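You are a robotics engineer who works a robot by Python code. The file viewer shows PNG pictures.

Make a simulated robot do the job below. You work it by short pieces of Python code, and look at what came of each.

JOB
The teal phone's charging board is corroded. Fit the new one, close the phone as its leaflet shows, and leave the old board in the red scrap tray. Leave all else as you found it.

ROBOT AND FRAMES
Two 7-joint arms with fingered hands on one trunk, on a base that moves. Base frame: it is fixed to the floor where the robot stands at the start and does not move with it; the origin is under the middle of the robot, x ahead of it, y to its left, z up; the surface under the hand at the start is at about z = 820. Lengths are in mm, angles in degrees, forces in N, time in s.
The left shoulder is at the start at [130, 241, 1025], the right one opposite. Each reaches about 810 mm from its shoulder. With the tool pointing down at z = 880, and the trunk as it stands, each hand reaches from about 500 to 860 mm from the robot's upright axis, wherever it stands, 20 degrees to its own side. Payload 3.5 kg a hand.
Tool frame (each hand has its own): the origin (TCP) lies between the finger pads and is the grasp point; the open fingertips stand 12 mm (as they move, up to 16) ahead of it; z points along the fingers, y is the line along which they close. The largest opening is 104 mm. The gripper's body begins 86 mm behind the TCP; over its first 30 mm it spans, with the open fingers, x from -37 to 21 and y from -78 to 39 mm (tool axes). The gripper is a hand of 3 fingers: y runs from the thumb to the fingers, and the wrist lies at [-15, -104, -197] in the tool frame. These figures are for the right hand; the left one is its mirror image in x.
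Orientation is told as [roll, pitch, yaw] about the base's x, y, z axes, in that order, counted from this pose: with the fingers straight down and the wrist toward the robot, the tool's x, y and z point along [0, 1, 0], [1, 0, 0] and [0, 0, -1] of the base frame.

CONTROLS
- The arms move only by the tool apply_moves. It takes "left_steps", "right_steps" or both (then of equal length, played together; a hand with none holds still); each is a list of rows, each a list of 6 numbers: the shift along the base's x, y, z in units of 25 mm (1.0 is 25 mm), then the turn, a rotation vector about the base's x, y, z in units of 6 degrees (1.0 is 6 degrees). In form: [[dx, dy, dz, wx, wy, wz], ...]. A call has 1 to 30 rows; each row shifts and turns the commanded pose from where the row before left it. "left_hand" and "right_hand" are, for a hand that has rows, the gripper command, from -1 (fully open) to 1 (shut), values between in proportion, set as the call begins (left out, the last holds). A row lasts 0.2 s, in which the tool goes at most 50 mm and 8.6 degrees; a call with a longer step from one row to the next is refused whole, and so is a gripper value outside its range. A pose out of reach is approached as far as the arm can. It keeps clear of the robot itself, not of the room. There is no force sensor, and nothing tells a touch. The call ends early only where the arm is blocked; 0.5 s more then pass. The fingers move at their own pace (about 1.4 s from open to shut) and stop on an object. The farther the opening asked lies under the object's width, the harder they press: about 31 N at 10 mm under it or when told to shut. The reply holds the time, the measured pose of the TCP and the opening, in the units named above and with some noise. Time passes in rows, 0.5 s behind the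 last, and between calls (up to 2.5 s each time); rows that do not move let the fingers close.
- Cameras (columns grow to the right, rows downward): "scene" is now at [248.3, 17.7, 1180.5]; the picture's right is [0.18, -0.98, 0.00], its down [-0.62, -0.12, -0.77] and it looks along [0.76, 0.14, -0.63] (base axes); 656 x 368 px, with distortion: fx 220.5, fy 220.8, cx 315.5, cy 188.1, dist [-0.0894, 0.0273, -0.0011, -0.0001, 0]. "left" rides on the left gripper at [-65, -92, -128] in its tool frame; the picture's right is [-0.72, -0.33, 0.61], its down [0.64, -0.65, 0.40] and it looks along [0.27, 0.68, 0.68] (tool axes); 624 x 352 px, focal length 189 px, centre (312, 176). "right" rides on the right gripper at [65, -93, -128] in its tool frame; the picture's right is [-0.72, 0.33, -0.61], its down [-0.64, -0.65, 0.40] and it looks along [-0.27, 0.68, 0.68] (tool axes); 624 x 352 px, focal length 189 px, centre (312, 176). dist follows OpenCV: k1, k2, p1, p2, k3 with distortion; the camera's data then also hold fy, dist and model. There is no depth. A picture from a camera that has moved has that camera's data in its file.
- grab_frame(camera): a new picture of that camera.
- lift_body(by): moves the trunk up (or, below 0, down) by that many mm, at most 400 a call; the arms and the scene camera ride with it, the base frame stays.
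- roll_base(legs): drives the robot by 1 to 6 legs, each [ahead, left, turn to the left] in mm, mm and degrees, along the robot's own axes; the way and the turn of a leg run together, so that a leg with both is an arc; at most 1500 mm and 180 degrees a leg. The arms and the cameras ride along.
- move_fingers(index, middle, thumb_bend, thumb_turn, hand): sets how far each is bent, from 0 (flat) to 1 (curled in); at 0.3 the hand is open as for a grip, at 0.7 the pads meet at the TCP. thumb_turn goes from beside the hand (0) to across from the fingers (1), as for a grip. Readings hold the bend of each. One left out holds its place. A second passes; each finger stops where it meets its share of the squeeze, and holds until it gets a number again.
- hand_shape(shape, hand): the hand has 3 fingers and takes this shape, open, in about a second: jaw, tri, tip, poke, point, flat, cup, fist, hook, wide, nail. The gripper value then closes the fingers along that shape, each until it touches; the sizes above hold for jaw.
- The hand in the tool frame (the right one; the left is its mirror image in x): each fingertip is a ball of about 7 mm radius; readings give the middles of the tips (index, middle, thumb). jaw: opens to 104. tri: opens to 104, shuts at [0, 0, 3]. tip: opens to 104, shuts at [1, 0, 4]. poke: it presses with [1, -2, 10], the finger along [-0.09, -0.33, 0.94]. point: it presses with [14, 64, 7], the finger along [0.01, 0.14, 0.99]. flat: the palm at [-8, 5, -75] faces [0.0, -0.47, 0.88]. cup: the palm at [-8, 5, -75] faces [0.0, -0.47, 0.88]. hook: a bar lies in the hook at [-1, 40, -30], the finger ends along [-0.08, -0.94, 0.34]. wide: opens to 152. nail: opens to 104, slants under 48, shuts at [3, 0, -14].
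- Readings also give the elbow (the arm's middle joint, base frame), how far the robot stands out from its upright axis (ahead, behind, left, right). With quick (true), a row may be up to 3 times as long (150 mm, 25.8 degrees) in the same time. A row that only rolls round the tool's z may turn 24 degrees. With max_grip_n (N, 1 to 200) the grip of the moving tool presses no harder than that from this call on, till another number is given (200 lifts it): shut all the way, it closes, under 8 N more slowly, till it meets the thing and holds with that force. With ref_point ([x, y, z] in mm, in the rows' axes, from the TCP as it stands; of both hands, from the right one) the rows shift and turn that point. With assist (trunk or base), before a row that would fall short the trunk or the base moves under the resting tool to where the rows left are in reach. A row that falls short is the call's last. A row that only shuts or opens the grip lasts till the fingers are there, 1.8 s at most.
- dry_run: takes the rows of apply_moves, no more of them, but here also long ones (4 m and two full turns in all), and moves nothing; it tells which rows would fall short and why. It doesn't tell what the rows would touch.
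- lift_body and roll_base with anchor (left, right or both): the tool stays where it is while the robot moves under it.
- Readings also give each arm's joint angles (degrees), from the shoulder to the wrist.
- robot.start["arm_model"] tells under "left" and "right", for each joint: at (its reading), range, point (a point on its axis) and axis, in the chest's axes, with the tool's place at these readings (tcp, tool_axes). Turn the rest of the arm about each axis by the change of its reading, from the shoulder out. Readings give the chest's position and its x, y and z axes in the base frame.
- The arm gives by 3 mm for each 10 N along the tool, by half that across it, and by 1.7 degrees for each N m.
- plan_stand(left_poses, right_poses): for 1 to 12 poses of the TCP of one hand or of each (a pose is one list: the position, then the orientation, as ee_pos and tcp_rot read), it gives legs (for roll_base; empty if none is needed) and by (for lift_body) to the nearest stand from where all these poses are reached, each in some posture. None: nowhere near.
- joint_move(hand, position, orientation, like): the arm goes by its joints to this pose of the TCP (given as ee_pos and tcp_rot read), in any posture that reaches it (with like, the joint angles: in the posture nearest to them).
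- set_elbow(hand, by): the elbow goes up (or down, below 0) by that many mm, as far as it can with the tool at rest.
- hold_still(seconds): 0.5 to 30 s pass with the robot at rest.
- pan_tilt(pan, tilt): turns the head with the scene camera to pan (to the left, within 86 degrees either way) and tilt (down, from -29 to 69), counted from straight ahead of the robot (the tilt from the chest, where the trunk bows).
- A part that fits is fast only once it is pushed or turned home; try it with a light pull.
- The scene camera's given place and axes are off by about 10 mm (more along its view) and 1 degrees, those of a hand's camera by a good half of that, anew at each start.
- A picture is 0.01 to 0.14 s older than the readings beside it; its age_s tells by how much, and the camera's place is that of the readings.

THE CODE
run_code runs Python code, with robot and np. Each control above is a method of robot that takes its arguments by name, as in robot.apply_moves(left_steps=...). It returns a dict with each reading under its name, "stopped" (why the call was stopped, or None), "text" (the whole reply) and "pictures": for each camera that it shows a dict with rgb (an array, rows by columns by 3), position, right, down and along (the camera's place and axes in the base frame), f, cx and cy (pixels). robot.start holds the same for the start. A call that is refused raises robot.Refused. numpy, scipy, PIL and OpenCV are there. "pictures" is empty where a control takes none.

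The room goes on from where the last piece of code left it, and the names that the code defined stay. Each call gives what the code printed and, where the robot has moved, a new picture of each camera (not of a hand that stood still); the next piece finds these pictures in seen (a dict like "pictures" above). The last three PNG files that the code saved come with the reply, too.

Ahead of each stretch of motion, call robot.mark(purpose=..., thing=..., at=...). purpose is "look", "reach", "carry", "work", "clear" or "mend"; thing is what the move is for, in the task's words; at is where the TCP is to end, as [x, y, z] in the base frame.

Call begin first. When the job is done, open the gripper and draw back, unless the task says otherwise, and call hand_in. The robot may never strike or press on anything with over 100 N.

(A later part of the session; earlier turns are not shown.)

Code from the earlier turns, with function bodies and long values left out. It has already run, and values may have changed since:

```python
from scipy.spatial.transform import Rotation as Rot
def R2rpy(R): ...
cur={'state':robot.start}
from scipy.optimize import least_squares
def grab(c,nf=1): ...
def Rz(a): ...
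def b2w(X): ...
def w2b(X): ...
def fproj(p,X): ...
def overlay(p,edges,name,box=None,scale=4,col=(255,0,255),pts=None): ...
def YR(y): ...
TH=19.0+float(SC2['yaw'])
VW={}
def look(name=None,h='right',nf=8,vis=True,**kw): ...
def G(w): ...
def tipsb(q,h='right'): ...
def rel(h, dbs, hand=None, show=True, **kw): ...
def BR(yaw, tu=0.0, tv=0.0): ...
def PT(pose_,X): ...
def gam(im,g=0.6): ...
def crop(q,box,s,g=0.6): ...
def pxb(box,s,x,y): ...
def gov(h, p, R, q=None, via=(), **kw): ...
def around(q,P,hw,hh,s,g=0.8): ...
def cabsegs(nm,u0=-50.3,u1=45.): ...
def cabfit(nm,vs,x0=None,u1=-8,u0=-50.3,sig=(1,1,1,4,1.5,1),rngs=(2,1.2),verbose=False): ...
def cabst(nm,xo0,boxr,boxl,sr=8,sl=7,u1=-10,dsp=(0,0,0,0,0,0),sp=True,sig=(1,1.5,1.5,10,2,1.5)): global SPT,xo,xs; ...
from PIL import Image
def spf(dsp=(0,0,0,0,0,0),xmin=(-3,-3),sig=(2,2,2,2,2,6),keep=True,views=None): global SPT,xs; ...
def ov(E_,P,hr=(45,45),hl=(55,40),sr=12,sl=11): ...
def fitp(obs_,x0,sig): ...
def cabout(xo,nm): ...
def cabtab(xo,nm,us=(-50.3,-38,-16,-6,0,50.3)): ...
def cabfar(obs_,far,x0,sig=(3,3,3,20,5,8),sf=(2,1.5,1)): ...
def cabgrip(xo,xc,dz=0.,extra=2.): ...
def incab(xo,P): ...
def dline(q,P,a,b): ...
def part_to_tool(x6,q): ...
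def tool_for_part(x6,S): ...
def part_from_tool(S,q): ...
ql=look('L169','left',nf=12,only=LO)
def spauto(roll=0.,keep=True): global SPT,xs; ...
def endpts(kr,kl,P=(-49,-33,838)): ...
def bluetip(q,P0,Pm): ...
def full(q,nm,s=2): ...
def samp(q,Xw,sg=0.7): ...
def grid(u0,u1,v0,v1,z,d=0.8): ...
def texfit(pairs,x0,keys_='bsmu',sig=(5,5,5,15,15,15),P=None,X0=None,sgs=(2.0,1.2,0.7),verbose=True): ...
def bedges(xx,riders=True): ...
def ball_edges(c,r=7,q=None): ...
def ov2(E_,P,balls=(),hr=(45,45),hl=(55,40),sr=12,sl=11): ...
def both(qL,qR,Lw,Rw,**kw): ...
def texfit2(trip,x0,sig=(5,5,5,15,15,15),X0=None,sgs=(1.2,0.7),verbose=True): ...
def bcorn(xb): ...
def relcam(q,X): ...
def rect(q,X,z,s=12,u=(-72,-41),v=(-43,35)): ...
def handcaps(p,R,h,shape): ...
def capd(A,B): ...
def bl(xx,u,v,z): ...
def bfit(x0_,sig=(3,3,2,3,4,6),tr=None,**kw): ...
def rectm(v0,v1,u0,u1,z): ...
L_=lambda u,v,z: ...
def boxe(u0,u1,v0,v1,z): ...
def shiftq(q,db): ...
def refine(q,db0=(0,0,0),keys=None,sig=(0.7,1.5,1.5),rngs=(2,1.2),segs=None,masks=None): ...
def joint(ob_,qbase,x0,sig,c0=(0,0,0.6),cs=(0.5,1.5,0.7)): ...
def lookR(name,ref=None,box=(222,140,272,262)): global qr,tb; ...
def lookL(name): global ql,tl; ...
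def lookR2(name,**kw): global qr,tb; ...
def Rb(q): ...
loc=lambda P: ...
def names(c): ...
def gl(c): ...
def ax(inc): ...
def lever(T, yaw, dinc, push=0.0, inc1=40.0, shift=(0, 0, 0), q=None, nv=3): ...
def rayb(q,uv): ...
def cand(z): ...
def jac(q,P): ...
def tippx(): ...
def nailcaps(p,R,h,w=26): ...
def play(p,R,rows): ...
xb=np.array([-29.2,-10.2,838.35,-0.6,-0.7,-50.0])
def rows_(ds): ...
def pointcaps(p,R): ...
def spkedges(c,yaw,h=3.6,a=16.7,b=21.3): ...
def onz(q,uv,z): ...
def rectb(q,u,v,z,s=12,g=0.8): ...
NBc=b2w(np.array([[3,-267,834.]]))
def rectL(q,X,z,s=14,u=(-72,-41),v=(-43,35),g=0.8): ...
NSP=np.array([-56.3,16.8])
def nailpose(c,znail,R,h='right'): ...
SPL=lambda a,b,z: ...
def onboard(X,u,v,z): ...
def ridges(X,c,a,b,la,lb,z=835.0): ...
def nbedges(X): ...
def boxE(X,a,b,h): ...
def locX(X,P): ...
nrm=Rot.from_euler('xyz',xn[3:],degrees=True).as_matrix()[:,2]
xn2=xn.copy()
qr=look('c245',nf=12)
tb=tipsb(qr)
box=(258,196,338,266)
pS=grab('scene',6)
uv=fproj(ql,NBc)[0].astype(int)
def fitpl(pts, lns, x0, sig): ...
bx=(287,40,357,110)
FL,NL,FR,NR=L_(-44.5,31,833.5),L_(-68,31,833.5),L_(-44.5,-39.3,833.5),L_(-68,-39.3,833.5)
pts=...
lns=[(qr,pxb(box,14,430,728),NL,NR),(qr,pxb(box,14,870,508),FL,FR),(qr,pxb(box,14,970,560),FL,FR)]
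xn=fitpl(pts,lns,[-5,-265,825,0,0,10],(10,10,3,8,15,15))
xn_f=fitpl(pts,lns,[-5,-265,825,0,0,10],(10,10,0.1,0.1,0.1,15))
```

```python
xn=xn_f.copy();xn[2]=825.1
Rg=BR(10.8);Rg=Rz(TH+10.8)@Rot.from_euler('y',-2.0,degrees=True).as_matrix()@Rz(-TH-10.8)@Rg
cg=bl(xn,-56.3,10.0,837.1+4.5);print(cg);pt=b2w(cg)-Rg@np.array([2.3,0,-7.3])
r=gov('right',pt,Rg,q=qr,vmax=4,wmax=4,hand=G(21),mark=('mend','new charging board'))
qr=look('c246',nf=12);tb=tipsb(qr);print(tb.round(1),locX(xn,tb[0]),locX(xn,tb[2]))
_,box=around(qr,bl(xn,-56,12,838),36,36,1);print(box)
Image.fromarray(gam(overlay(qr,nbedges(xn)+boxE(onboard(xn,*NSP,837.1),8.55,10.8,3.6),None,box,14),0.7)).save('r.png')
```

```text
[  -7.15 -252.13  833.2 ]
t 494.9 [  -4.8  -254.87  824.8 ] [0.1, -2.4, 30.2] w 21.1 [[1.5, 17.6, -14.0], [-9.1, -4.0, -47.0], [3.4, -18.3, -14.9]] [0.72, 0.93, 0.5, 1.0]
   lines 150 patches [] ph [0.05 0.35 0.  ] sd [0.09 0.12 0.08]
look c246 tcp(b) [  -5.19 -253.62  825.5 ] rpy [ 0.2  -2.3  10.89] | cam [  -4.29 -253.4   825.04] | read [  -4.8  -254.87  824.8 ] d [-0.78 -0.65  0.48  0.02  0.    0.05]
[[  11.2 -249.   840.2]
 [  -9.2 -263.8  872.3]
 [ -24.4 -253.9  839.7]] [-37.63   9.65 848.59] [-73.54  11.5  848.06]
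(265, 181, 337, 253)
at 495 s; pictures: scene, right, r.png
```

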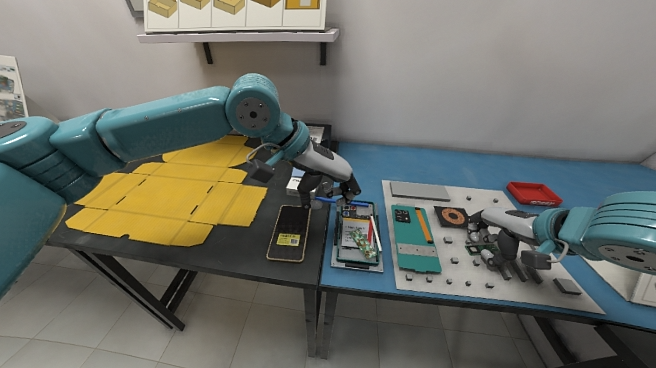

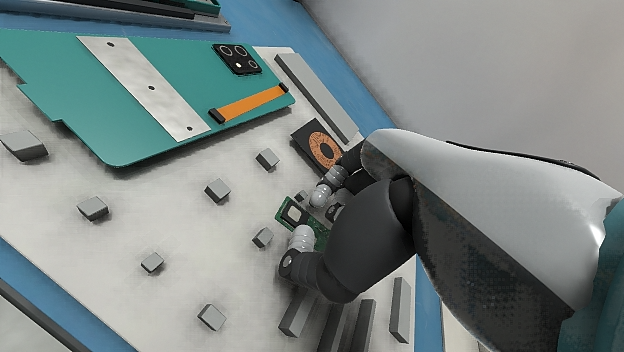

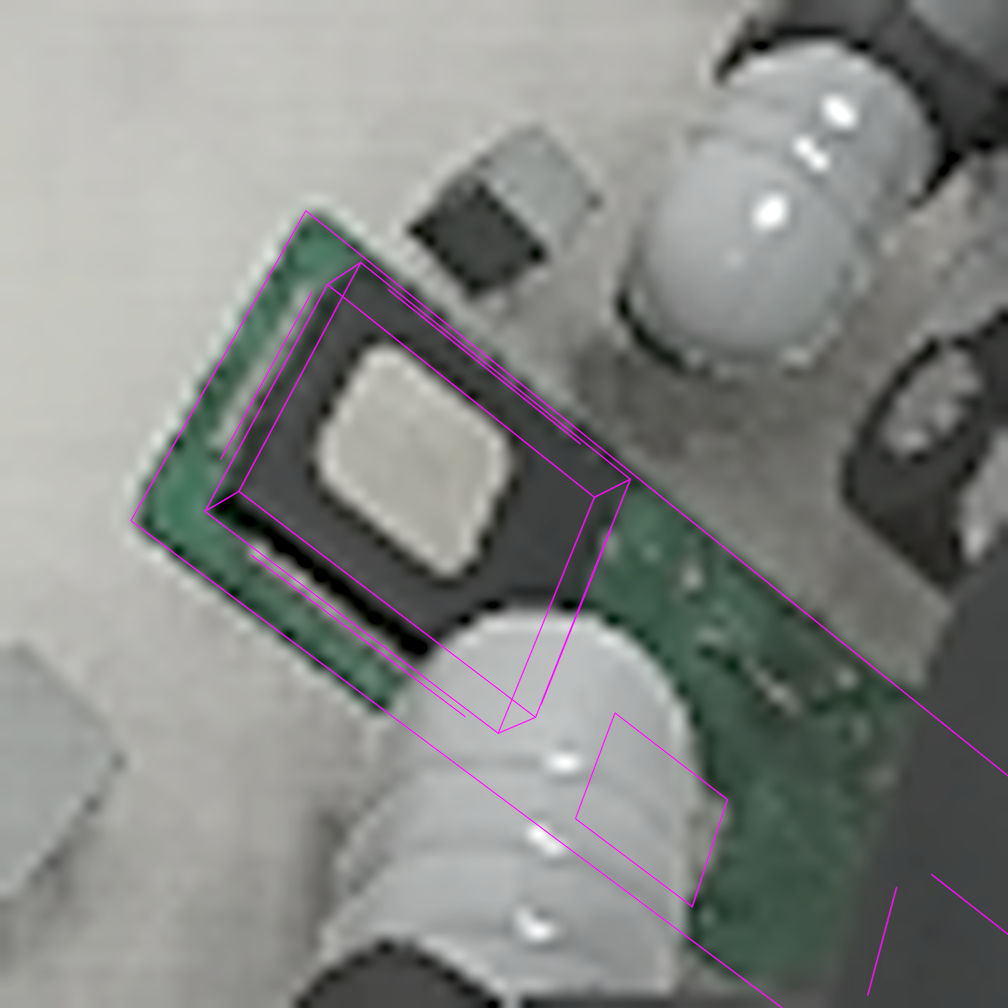

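```python
robot.mark(purpose='reach',thing='new charging board',at=[float(x) for x in qr['tcp']-np.array([0,0,5.5])])
rel('right',[(-0.3,0,-2.2),(-0.3,-0.1,-1.9),(0,0,-1.2)],show=False)
qr=look('c247',nf=8);tb=tipsb(qr);print(tb.round(1),locX(xn,tb[0]),locX(xn,tb[2]))
zz=(locX(xn,tb[0])[2]+locX(xn,tb[2])[2])/2
dz=float(np.clip(842.7-zz,-1.5,1.5));print(dz)
rel('right',[(0,0,dz if abs(dz)>0.5 else 0),(0,0,0),(0,0,0)],hand=1,max_grip_n=7)
qr=look('c248',nf=8);tb=tipsb(qr);print(tb.round(1),locX(xn,tb[0]),locX(xn,tb[2]))
_,box=around(qr,bl(xn,-56,12,838),36,36,1);print(box)
Image.fromarray(gam(overlay(qr,nbedges(xn)+boxE(onboard(xn,*NSP,837.1),8.55,10.8,3.6),None,box,14),0.7)).save('r.png')
```

```text
lines 148 patches [] ph [0.05 0.35 0.  ] sd [0.08 0.13 0.08]
look c247 tcp(b) [  -5.58 -253.52  820.27] rpy [ 0.14 -2.3  10.89] | cam [  -6.21 -252.83  820.12] | read [  -4.67 -252.69  819.8 ] d [ 0.96 -0.4   0.26  0.05  0.06 -0.08]
[[  10.9 -248.9  835. ]
 [  -9.6 -263.7  867. ]
 [ -24.8 -253.8  834.4]] [-38.     9.83 843.36] [-73.91  11.68 842.82]
-0.38999999999998636
t 497.5 stop None [  -5.79 -253.46  821.6 ] [0.3, -2.5, 30.2] w 0.0 [[4.2, 5.1, -13.9], [-9.4, -3.8, -47.7], [3.1, -7.5, -15.3]]
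   lines 151 patches [] ph [0.05 0.35 0.  ] sd [0.08 0.13 0.08]
look c248 tcp(b) [  -5.5  -253.49  821.66] rpy [ 0.25 -2.35 10.84] | cam [  -5.1  -253.32  821.34] | read [  -5.79 -253.46  821.6 ] d [-0.34 -0.38  0.31  0.02 -0.01  0.02]
[[  -1.8 -248.6  835.8]
 [  -9.3 -264.   869.1]
 [ -14.  -252.   836.7]] [-50.4   12.5  844.17] [-63.05  11.39 845.05]
(268, 180, 340, 252)
at 498 s; pictures: scene, right, r.png
```

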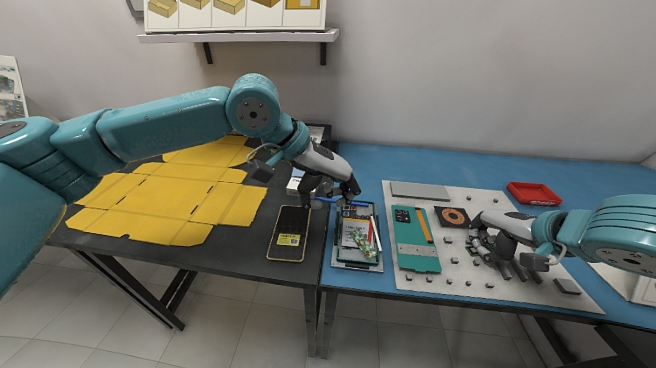

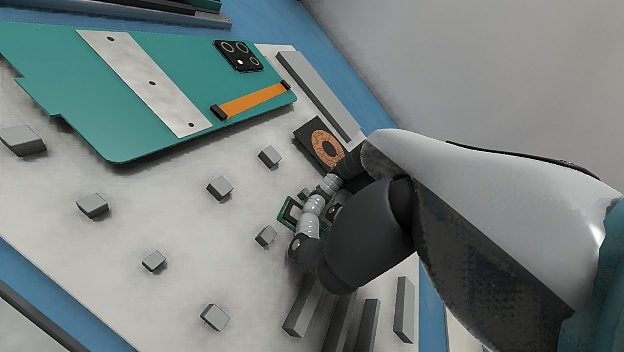

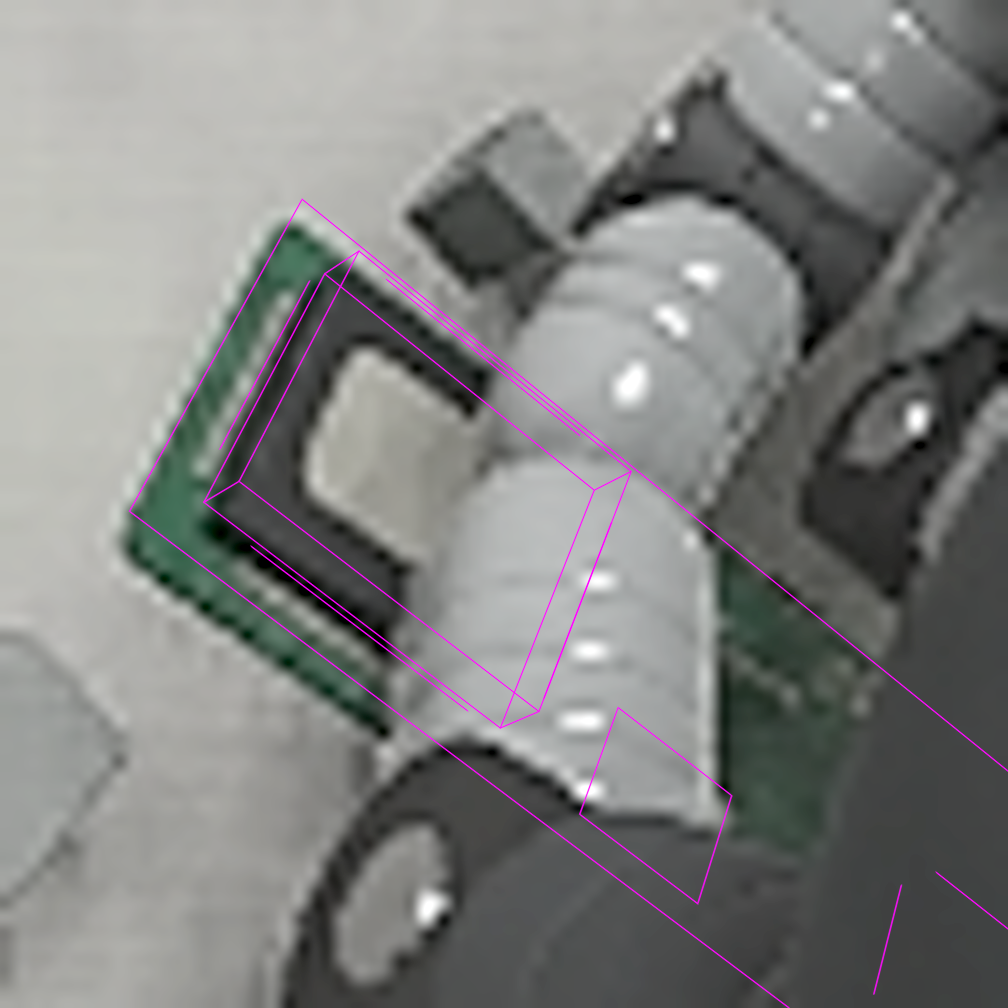

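```python
robot.mark(purpose='mend',thing='new charging board',at=[float(x) for x in qr['tcp']-np.array([0,0,3.])])
rel('right',[(0,0,2.0)],show=False)
rel('right',[(0,0,0)],hand=G(22),show=False)
rel('right',[(-0.6,0,-1.8),(-0.5,0,-1.8)])
qr=look('c249',nf=8);tb=tipsb(qr)
xn[:2]+=[-1.7,-0.2]
print(tb.round(1),locX(xn,tb[0]),locX(xn,tb[2]))
_,box=around(qr,bl(xn,-56,12,838),36,36,1);print(box)
Image.fromarray(gam(overlay(qr,nbedges(xn)+boxE(onboard(xn,*NSP,837.1),8.55,10.8,3.6),None,box,14),0.7)).save('r.png')
```

```text
t 500.3 stop None [  -5.77 -254.    817.6 ] [0.2, -2.3, 30.2] w 21.7 [[2.5, 18.0, -14.1], [-8.3, -3.9, -46.7], [2.1, -19.1, -15.6]]
   lines 150 patches [] ph [0.05 0.35 0.  ] sd [0.09 0.12 0.09]
look c249 tcp(b) [  -6.   -253.69  818.86] rpy [ 0.21 -2.31 10.81] | cam [  -5.87 -252.78  818.95] | read [  -5.77 -254.    817.6 ] d [ 0.19 -1.06 -0.06  0.01  0.01  0.07]
[[  10.6 -248.   833.7]
 [ -10.1 -263.1  865.3]
 [ -25.7 -255.4  833.7]] [-36.34  10.57 842.08] [-73.47  10.17 842.09]
(270, 180, 342, 252)
at 500 s; pictures: scene, right, r.png
```

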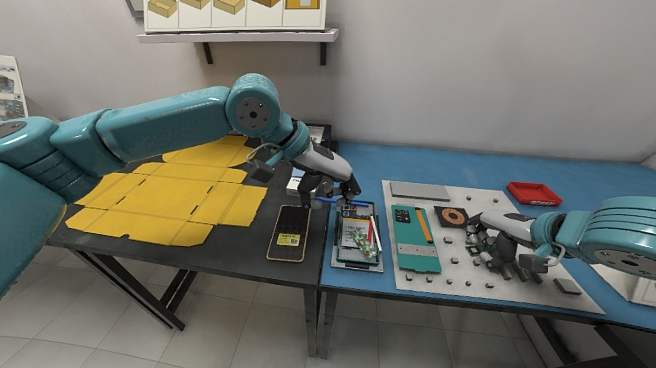

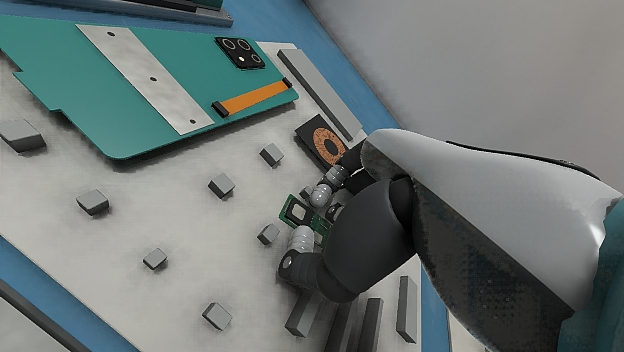

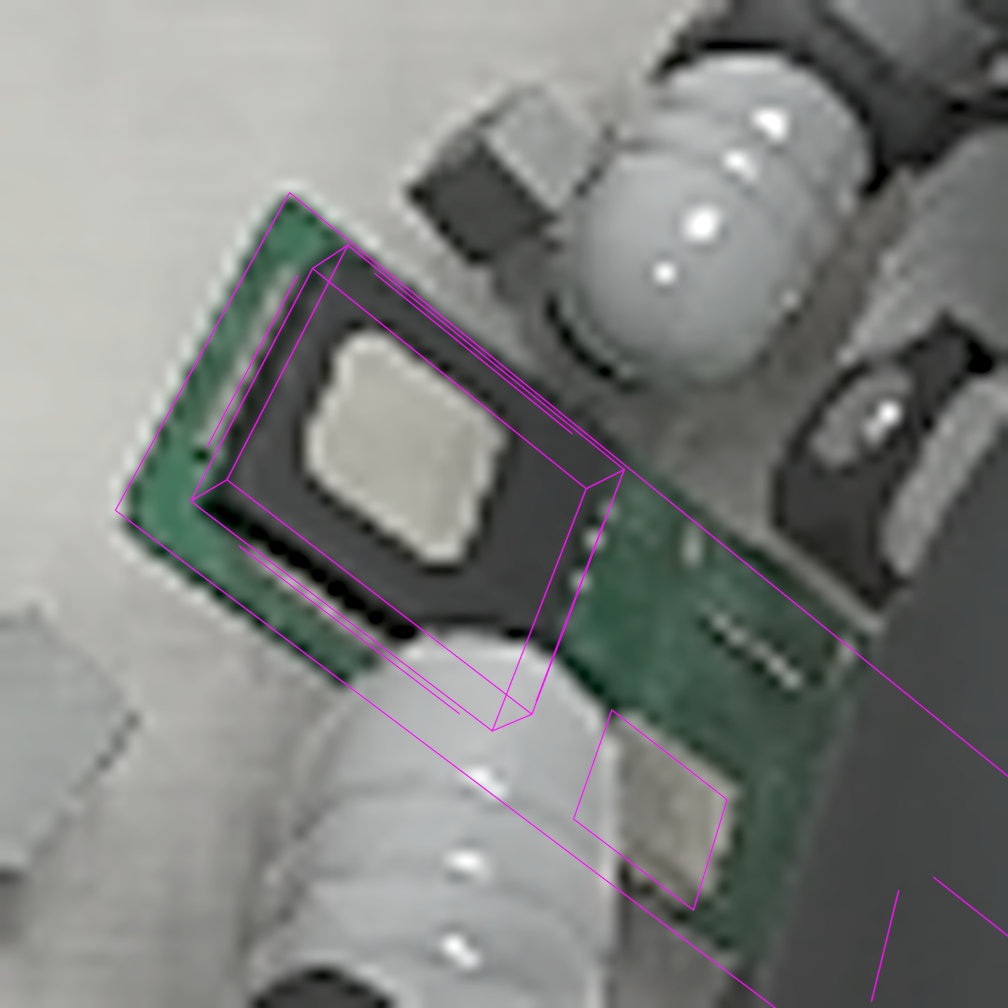

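```python
rel('right',[(-0.9,-0.2,-1.0)],show=False)
rel('right',[(0,0,0)]*2,hand=1,max_grip_n=6)
qr=look('c250',nf=8);tb=tipsb(qr);print(tb.round(1),locX(xn,tb[0]),locX(xn,tb[2]))
_,box=around(qr,bl(xn,-56,12,838),36,36,1);print(box)
Image.fromarray(gam(overlay(qr,nbedges(xn)+boxE(onboard(xn,*NSP,837.1),8.55,10.8,3.6),None,box,14),0.7)).save('r.png')
```

```text
t 502.3 stop None [  -7.9  -254.63  817.6 ] [0.2, -2.3, 30.2] w 14.5 [[3.7, 14.1, -12.8], [-9.0, -4.1, -52.6], [2.7, -15.4, -14.7]]
   lines 122 patches [] ph [0.05 0.35 0.  ] sd [0.08 0.12 0.08]
look c250 tcp(b) [  -7.19 -253.72  818.24] rpy [ 0.2  -2.3  10.88] | cam [  -7.96 -253.88  817.53] | read [  -7.9  -254.63  817.6 ] d [ 0.67  0.29  0.72  0.07 -0.   -0.02]
[[   5.5 -247.6  831.6]
 [ -11.6 -263.9  870.6]
 [ -23.4 -254.1  832.3]] [-41.36  11.99 840.  ] [-70.91  10.95 840.71]
(271, 179, 343, 251)
at 502 s; pictures: scene, right, r.png
```

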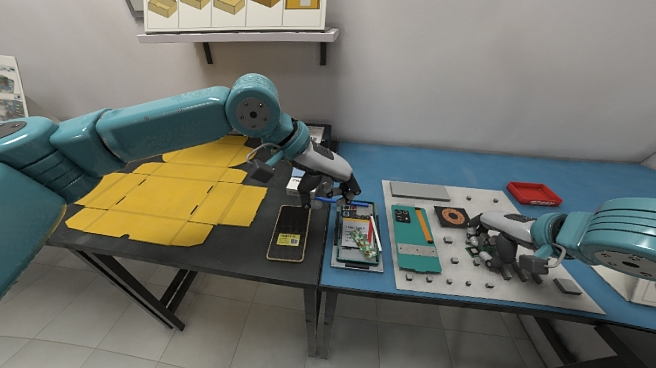

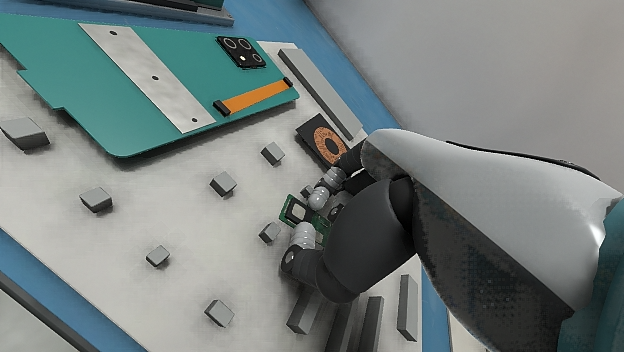

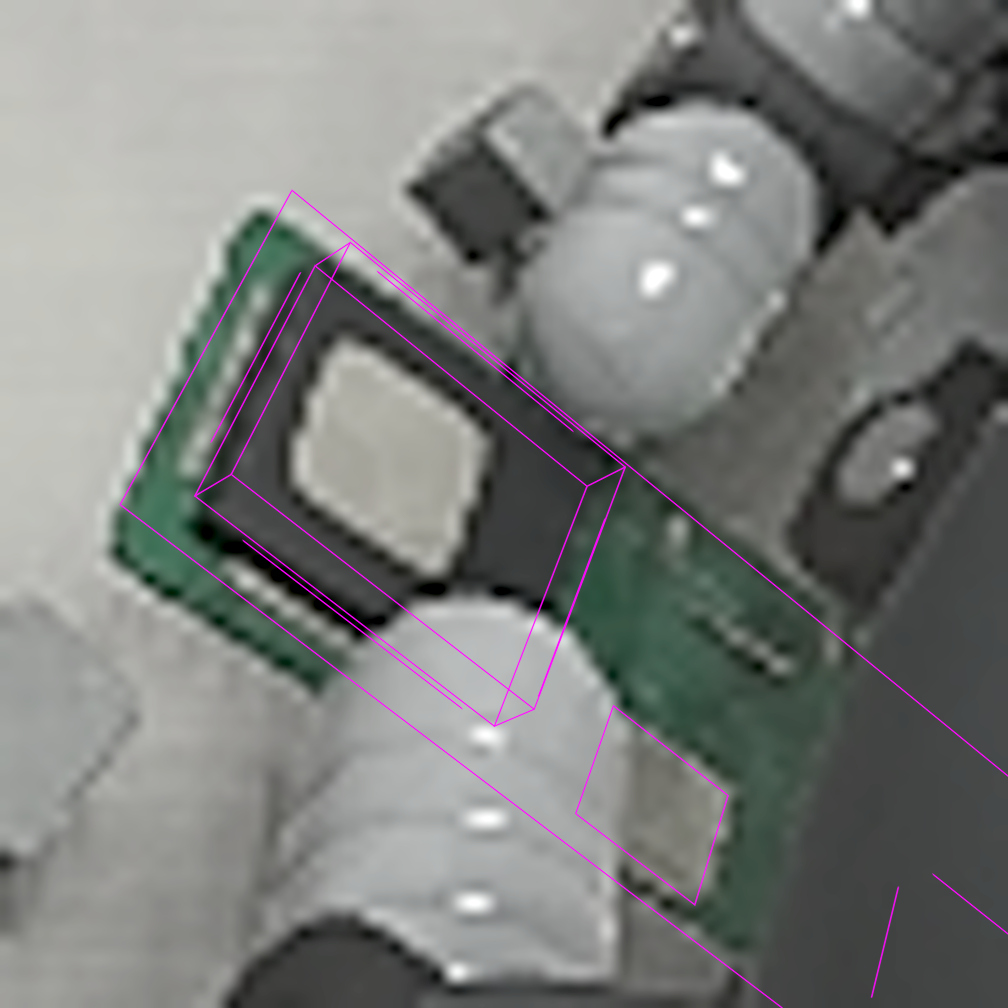

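```python
robot.mark(purpose='carry',thing='new charging board',at=[float(x) for x in qr['tcp']+np.array([0,0,13.])])
rel('right',[(0.3,0,2),(0.3,0,3),(0.2,0,4),(0,0,4)])
qr=look('c251',nf=12);tb=tipsb(qr)
box=(268,172,348,258)
Image.fromarray(np.hstack([crop(VW['c250'],box,9,0.6),crop(qr,box,9,0.6)])).save('r.png')
pS=grab('scene',6);Image.fromarray(crop(pS,(440,215,540,290),11,0.8)).save('s.png')
```

```text
t 503.5 stop None [  -7.01 -254.2   828.5 ] [0.2, -2.3, 30.2] w 13.9 [[3.7, 14.1, -12.8], [-8.9, -4.0, -58.8], [2.7, -15.4, -14.7]]
   lines 164 patches [] ph [0.05 0.35 0.  ] sd [0.09 0.13 0.09]
look c251 tcp(b) [  -6.96 -254.51  829.6 ] rpy [ 0.17 -2.36 10.84] | cam [  -6.95 -254.39  830.04] | read [  -7.01 -254.2   828.5 ] d [ 0.   -0.22 -0.46  0.05 -0.01 -0.01]
at 503 s; pictures: scene, right, r.png, s.png
```

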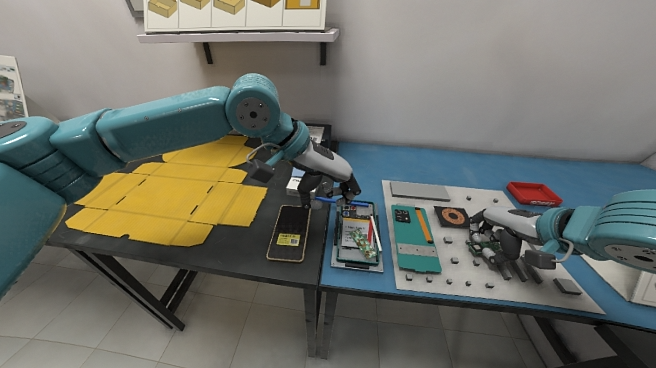

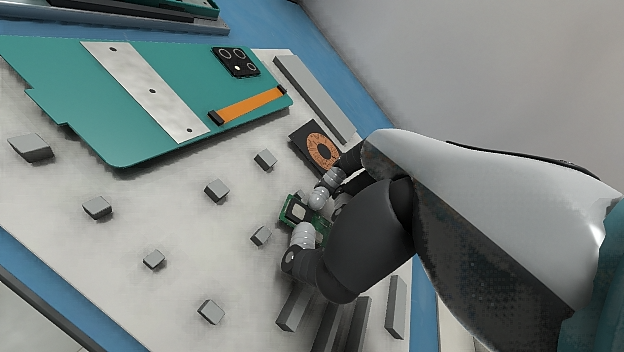

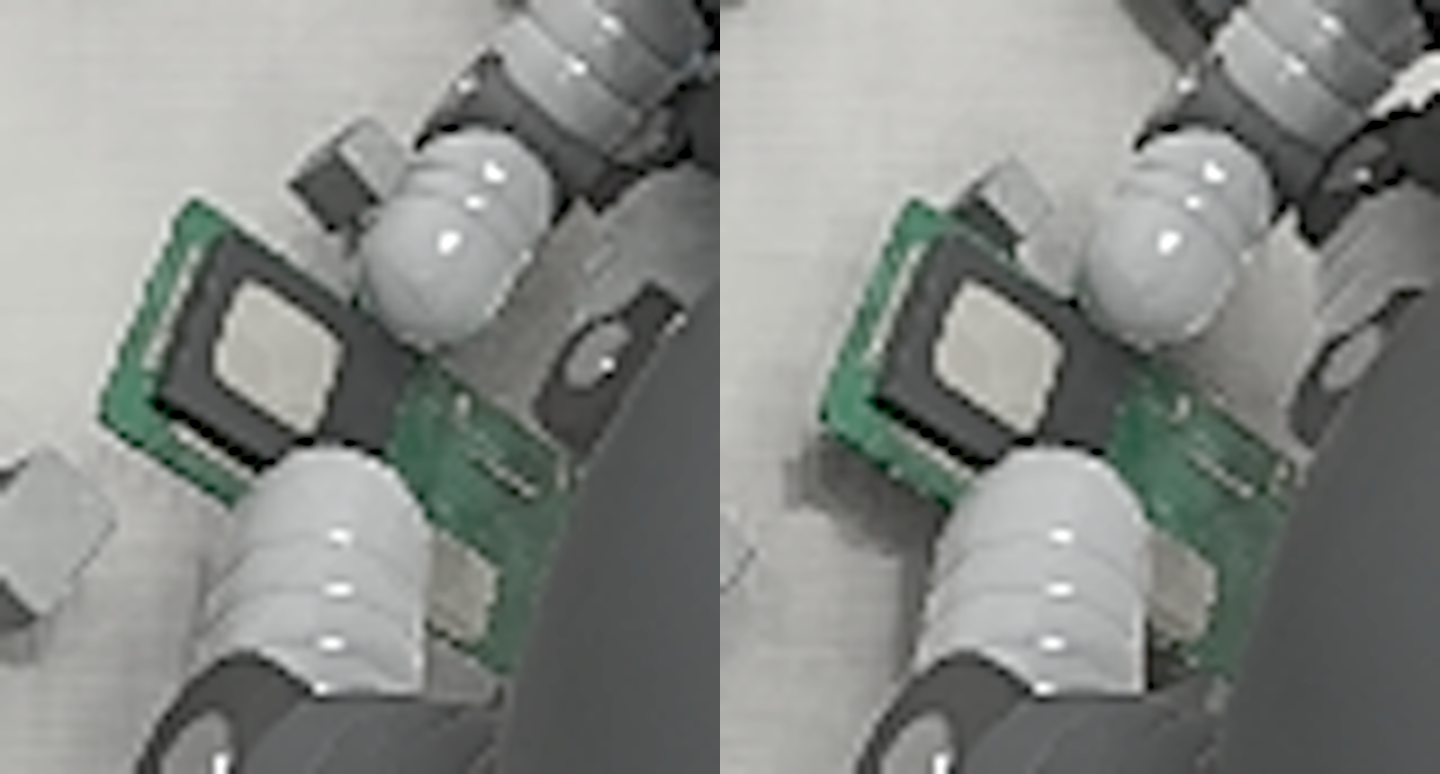

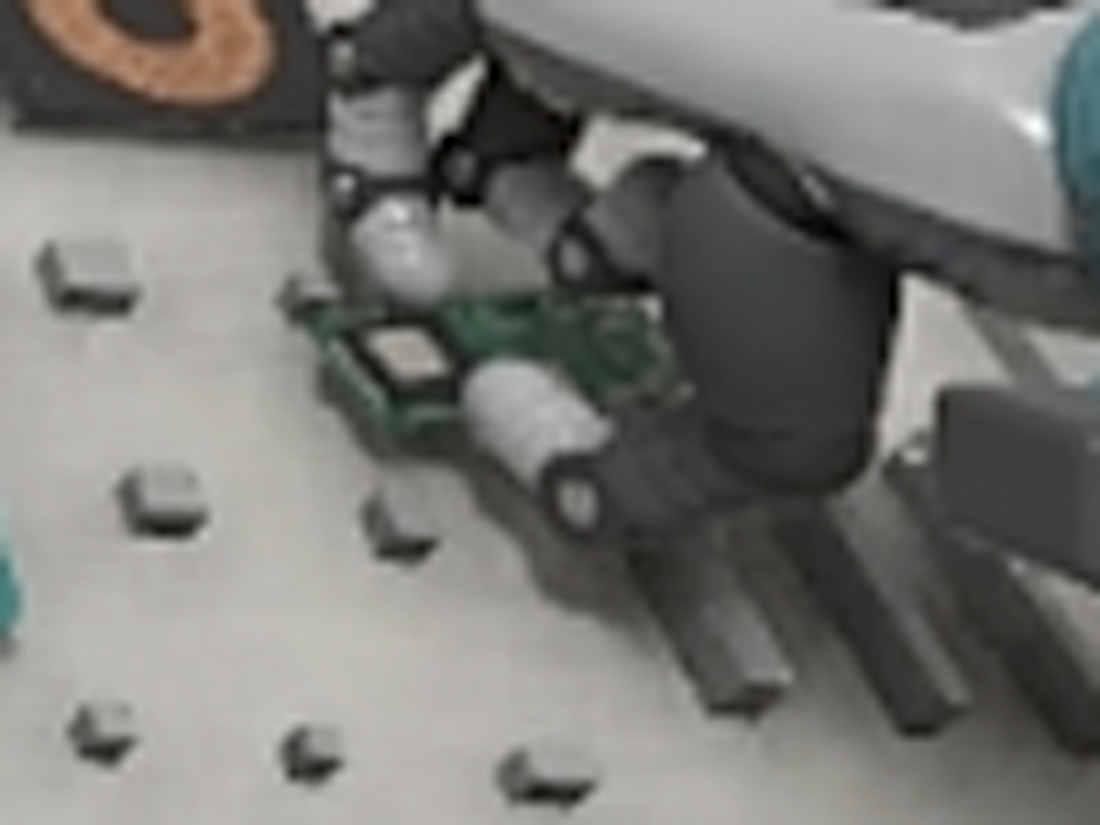

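```python
q=VW['c250'];box=(271,179,343,251)
pts=[(q,pxb(box,14,256,203),FL),(q,pxb(box,14,106,548),NL),(q,pxb(box,14,730,783),L_(-61,-8,836.4)),(q,pxb(box,14,697,918),L_(-68,-8,836.4))]
lns=[(q,pxb(box,14,320,697),NL,NR),(q,pxb(box,14,800,580),FL,FR)]
xh=fitpl(pts,lns,xn,(5,5,0.1,0.1,0.1,8))
SB=part_to_tool(xh,q)
x_t=np.array([14,-104,836.1+3.0,0,0,0]);pt,Rt_=tool_for_part(x_t,SB);print(w2b(pt),R2rpy(Rz(-TH)@Rt_))
r=gov('right',pt,Rt_,q=qr,via=[(qr['tcp']+np.array([0,0,22.]),qr['Rt']),(pt+Rz(TH)@np.array([-3,-25,20.]),Rt_)],vmax=15,wmax=5,mark=('carry','new charging board'))
qr=look('c252',nf=12);lookL('L252');xh=part_from_tool(SB,qr);print(xh.round(1))
ov2(nbedges(xh),xh[:3],hr=(45,45),hl=(35,35),sr=11,sl=14)
```

```text
fit [  -6.98 -265.9   825.13    0.02   -0.04   15.54] res [-0.1  0.4 -0.1  0.3 -0.2  0.3  0.4 -1.2 -0.6  1.1]
[ 17.06 -92.21 832.2 ] [ 0.18 -2.27 -4.66]
t 506.7 [ 15.45 -92.25 831.1 ] [0.0, -1.9, 14.5] w 13.9 [[3.7, 14.1, -12.8], [-8.9, -4.0, -58.8], [2.7, -15.4, -14.7]] [0.73, 1.0, 0.5, 1.0]
   lines 133 patches ['blue', 'red', 'dark', 'pcb', 'bLi', 'bmod', 'binp', 'byel'] ph [0.55 0.39 0.04] sd [0.22 0.08 0.1 ]
look c252 tcp(b) [ 15.94 -91.97 832.69] rpy [ 0.08 -1.85 -4.86] | cam [ 15.76 -92.41 833.08] | read [ 15.45 -92.25 831.1 ] d [ 0.12  0.42 -0.3   0.03  0.04 -0.01]
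   lines 94 patches ['lab', 'scrNL', 'scrNR', 'tph_nr', 'blue', 'pcb', 'bLi', 'binp', 'byel'] ph [0.54 0.13 0.04] sd [0.21 0.21 0.32]
look L252 tcp(b) [ -5.5   59.21 903.23] rpy [ -0.08  -0.04 -69.74] | cam [ -3.88  59.63 902.26] | read [ -6.86  60.44 902.1 ] d [-1.42 -1.    0.96 -0.02  0.    0.07]
[  12.9 -103.7  839.6   -0.1    0.4   -0.2]
r.png (272, 183, 362, 273) 11
l.png (288, 96, 358, 166) 14
at 507 s; pictures: scene, right, r.png, l.png
```

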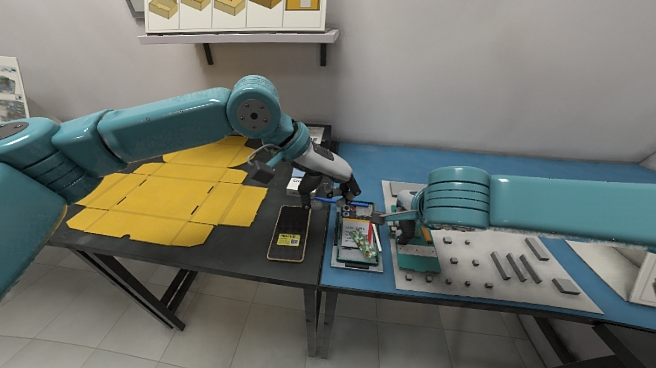

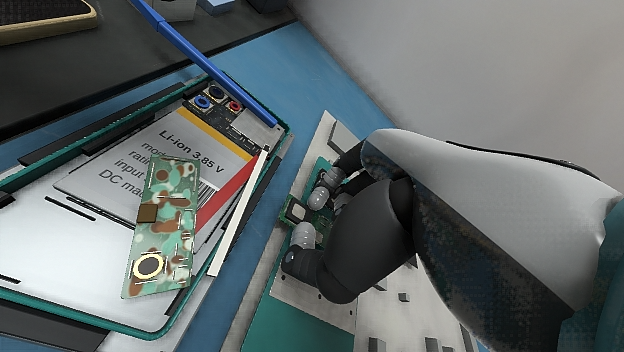

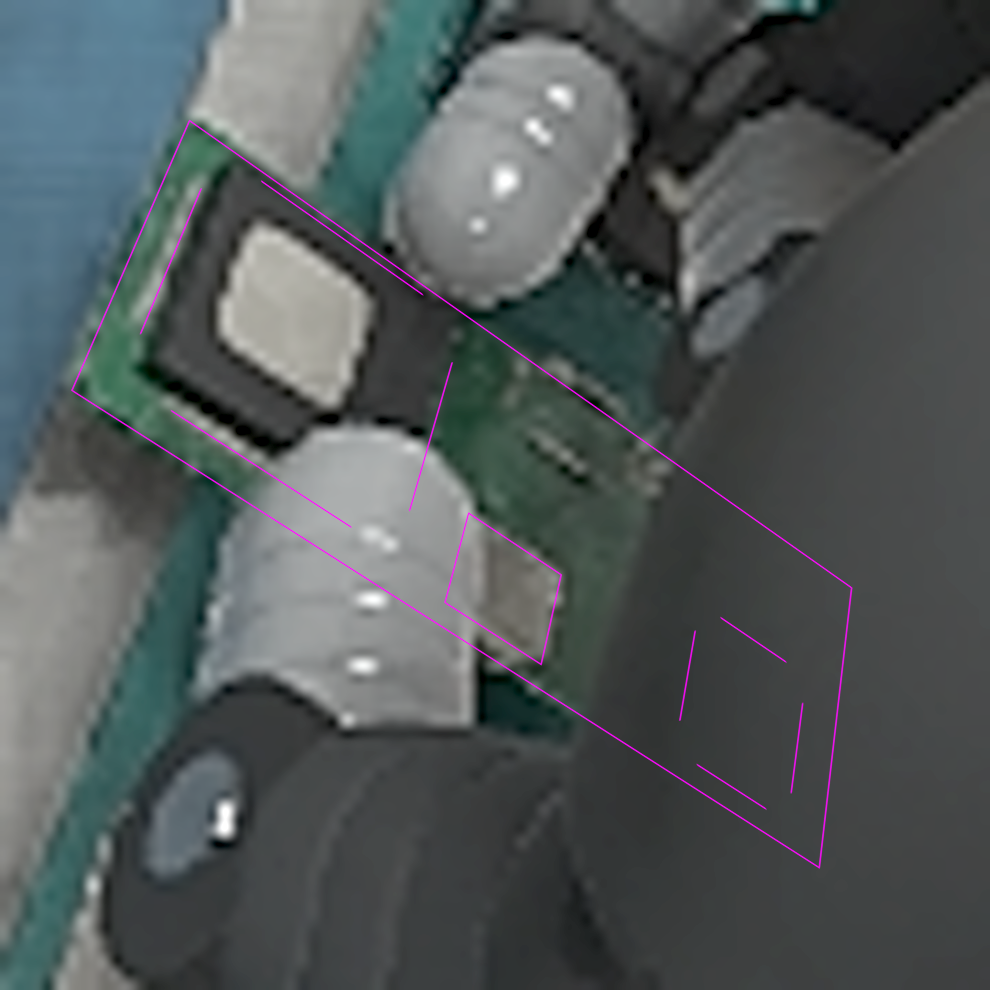

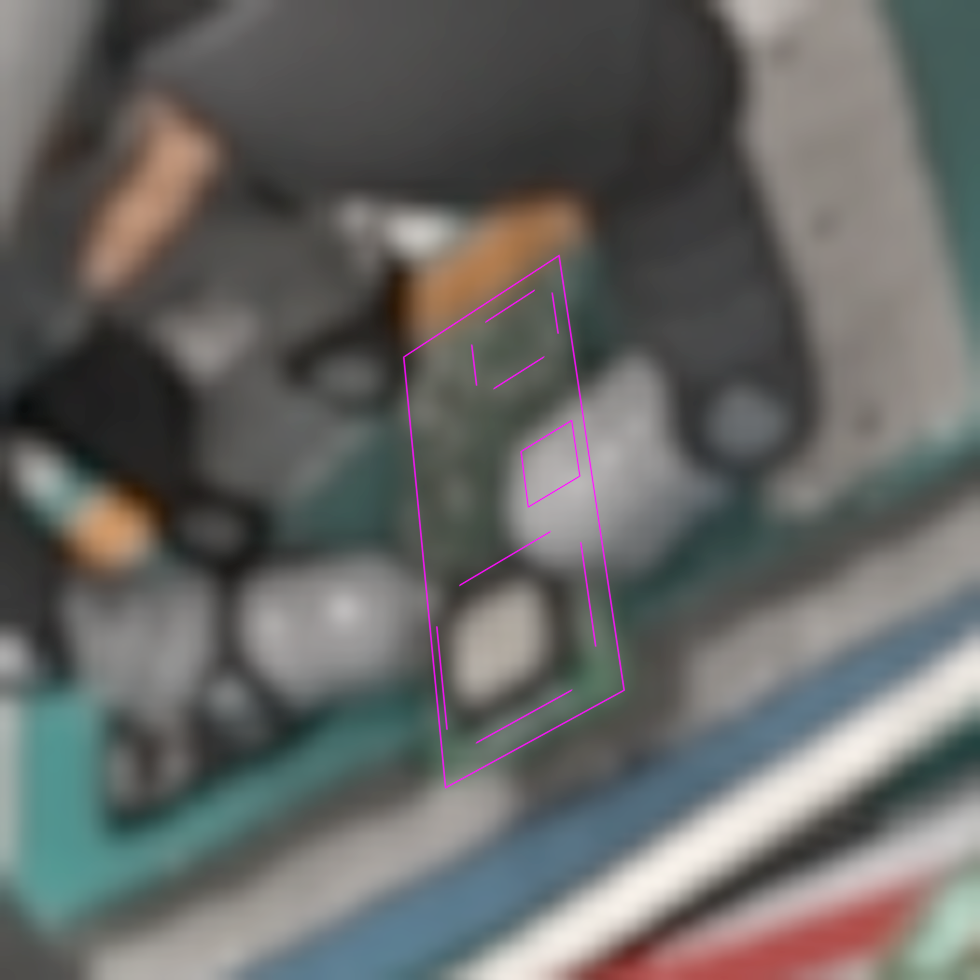

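```python
robot.mark(purpose='carry',thing='new charging board',at=[float(x) for x in qr['tcp']+Rz(TH)@np.array([-5,0,-3.])])
rel('right',[(-2.5,0,-0.8),(-2,0,-1.2),(-0.5,0,-1.0)])
robot.mark(purpose='clear',thing='new charging board',at=[float(x) for x in qr['tcp']+np.array([0,0,20.])])
rel('right',[(0,0,0)],hand=G(22))
rel('right',[(0,0,3),(0,0,7),(0,0,8)])
qr=look('c253',nf=12);lookL('L253');xh[:3]=[7.9,-103.7,836.1]
ov2(nbedges(xh),xh[:3],hr=(45,45),hl=(35,35),sr=11,sl=14)
```

```text
t 507.8 stop None [ 11.94 -91.98 830.2 ] [0.1, -1.9, 14.5] w 13.9 [[3.7, 14.1, -12.8], [-8.9, -4.0, -58.8], [2.7, -15.4, -14.7]]
t 508.9 stop None [ 11.91 -92.07 830.1 ] [0.1, -1.9, 14.5] w 21.2 [[2.2, 17.9, -12.0], [-9.2, -4.2, -48.5], [2.9, -19.4, -14.8]]
t 510.0 stop None [ 13.06 -91.21 845.9 ] [0.1, -1.9, 14.5] w 21.3 [[2.2, 17.9, -12.0], [-9.0, -4.0, -47.6], [2.9, -19.4, -14.8]]
   lines 142 patches ['tph_fr', 'blue', 'red', 'dark', 'pcb', 'bLi', 'bmod', 'binp', 'byel'] ph [0.41 0.34 0.05] sd [0.13 0.08 0.1 ]
look c253 tcp(b) [ 12.11 -91.24 847.43] rpy [ 0.17 -1.85 -4.82] | cam [ 12.13 -89.8  847.38] | read [ 13.06 -91.21 845.9 ] d [ 0.4  -1.51  0.05  0.   -0.    0.08]
   lines 96 patches ['lab', 'scrNL', 'scrNR', 'tph_nr', 'blue', 'pcb', 'bLi', 'binp', 'byel'] ph [0.47 0.14 0.04] sd [0.21 0.21 0.31]
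look L253 tcp(b) [ -5.39  59.15 903.18] rpy [ -0.09  -0.06 -69.74] | cam [ -3.71  59.76 902.28] | read [ -6.73  60.5  902.1 ] d [-1.42 -1.19  0.89 -0.02  0.    0.06]
r.png (259, 190, 349, 280) 11
l.png (292, 96, 362, 166) 14
at 510 s; pictures: scene, right, r.png, l.png
```

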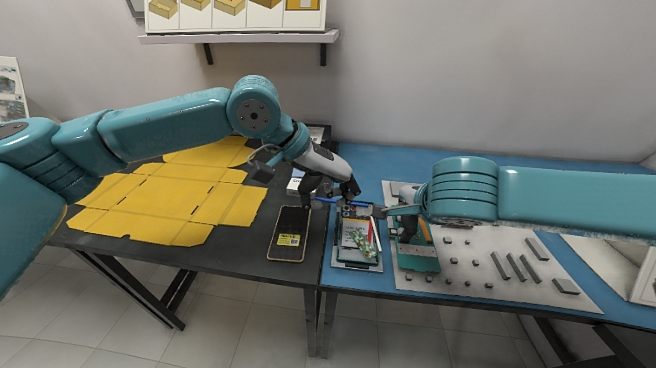

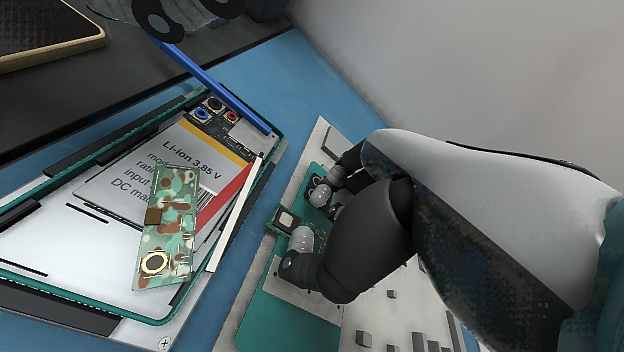

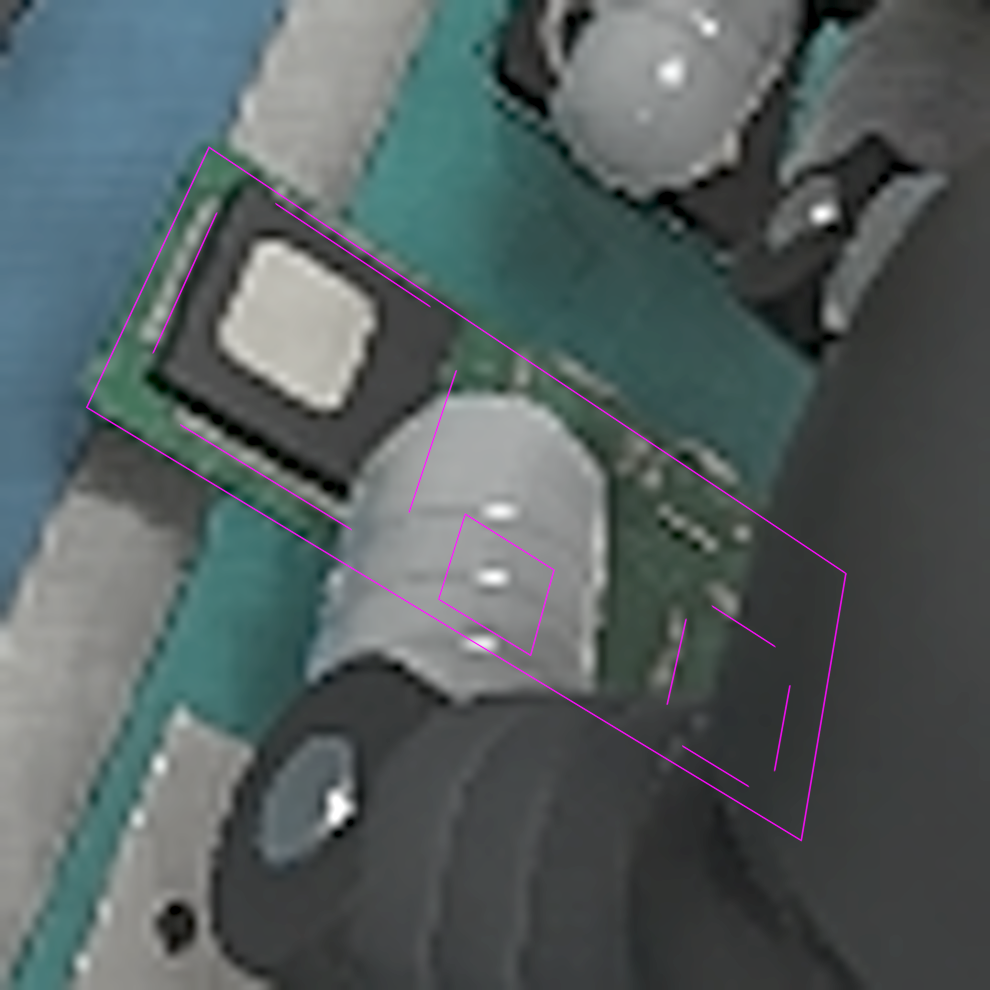

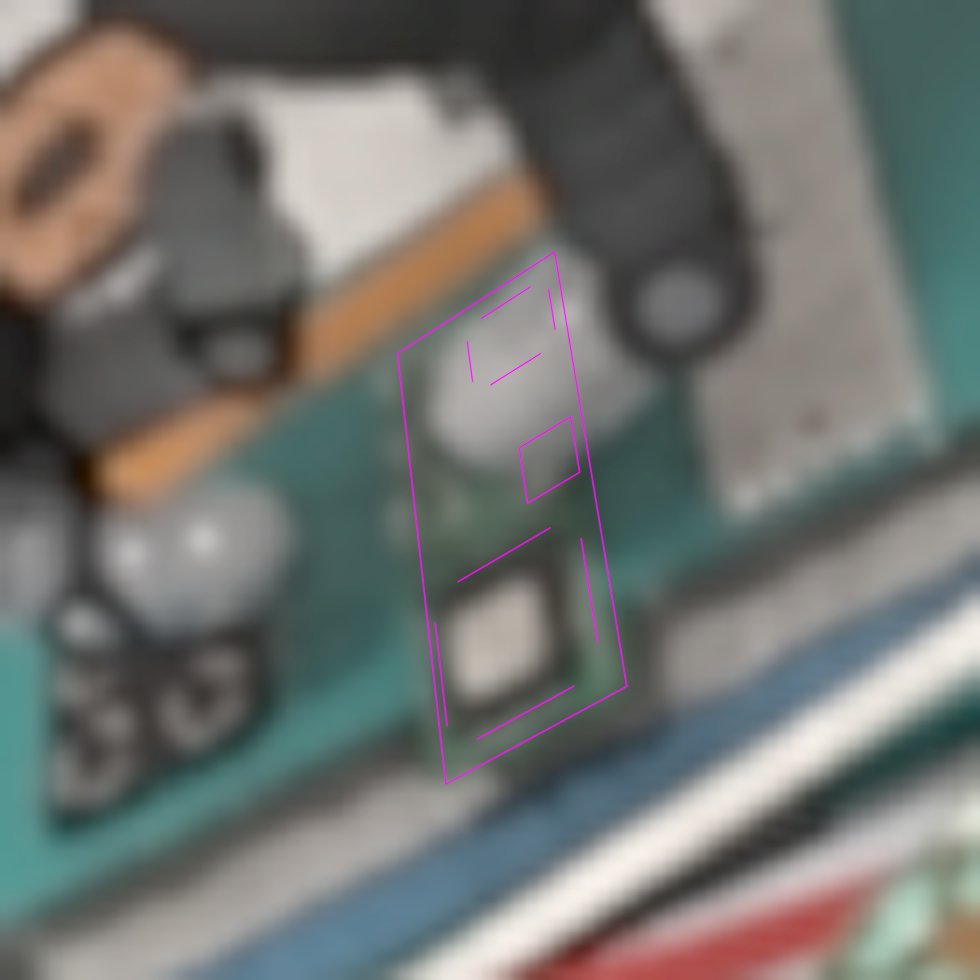

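```python
xb0=xb.copy()
ov2(bedges(xb,False),bl(xb,-56,-4,834),hr=(60,80),hl=(35,35),sr=7,sl=14)
```

```text
r.png (107, 133, 227, 293) 7
l.png (323, 133, 393, 203) 14
at 510 s; pictures: r.png, l.png
```

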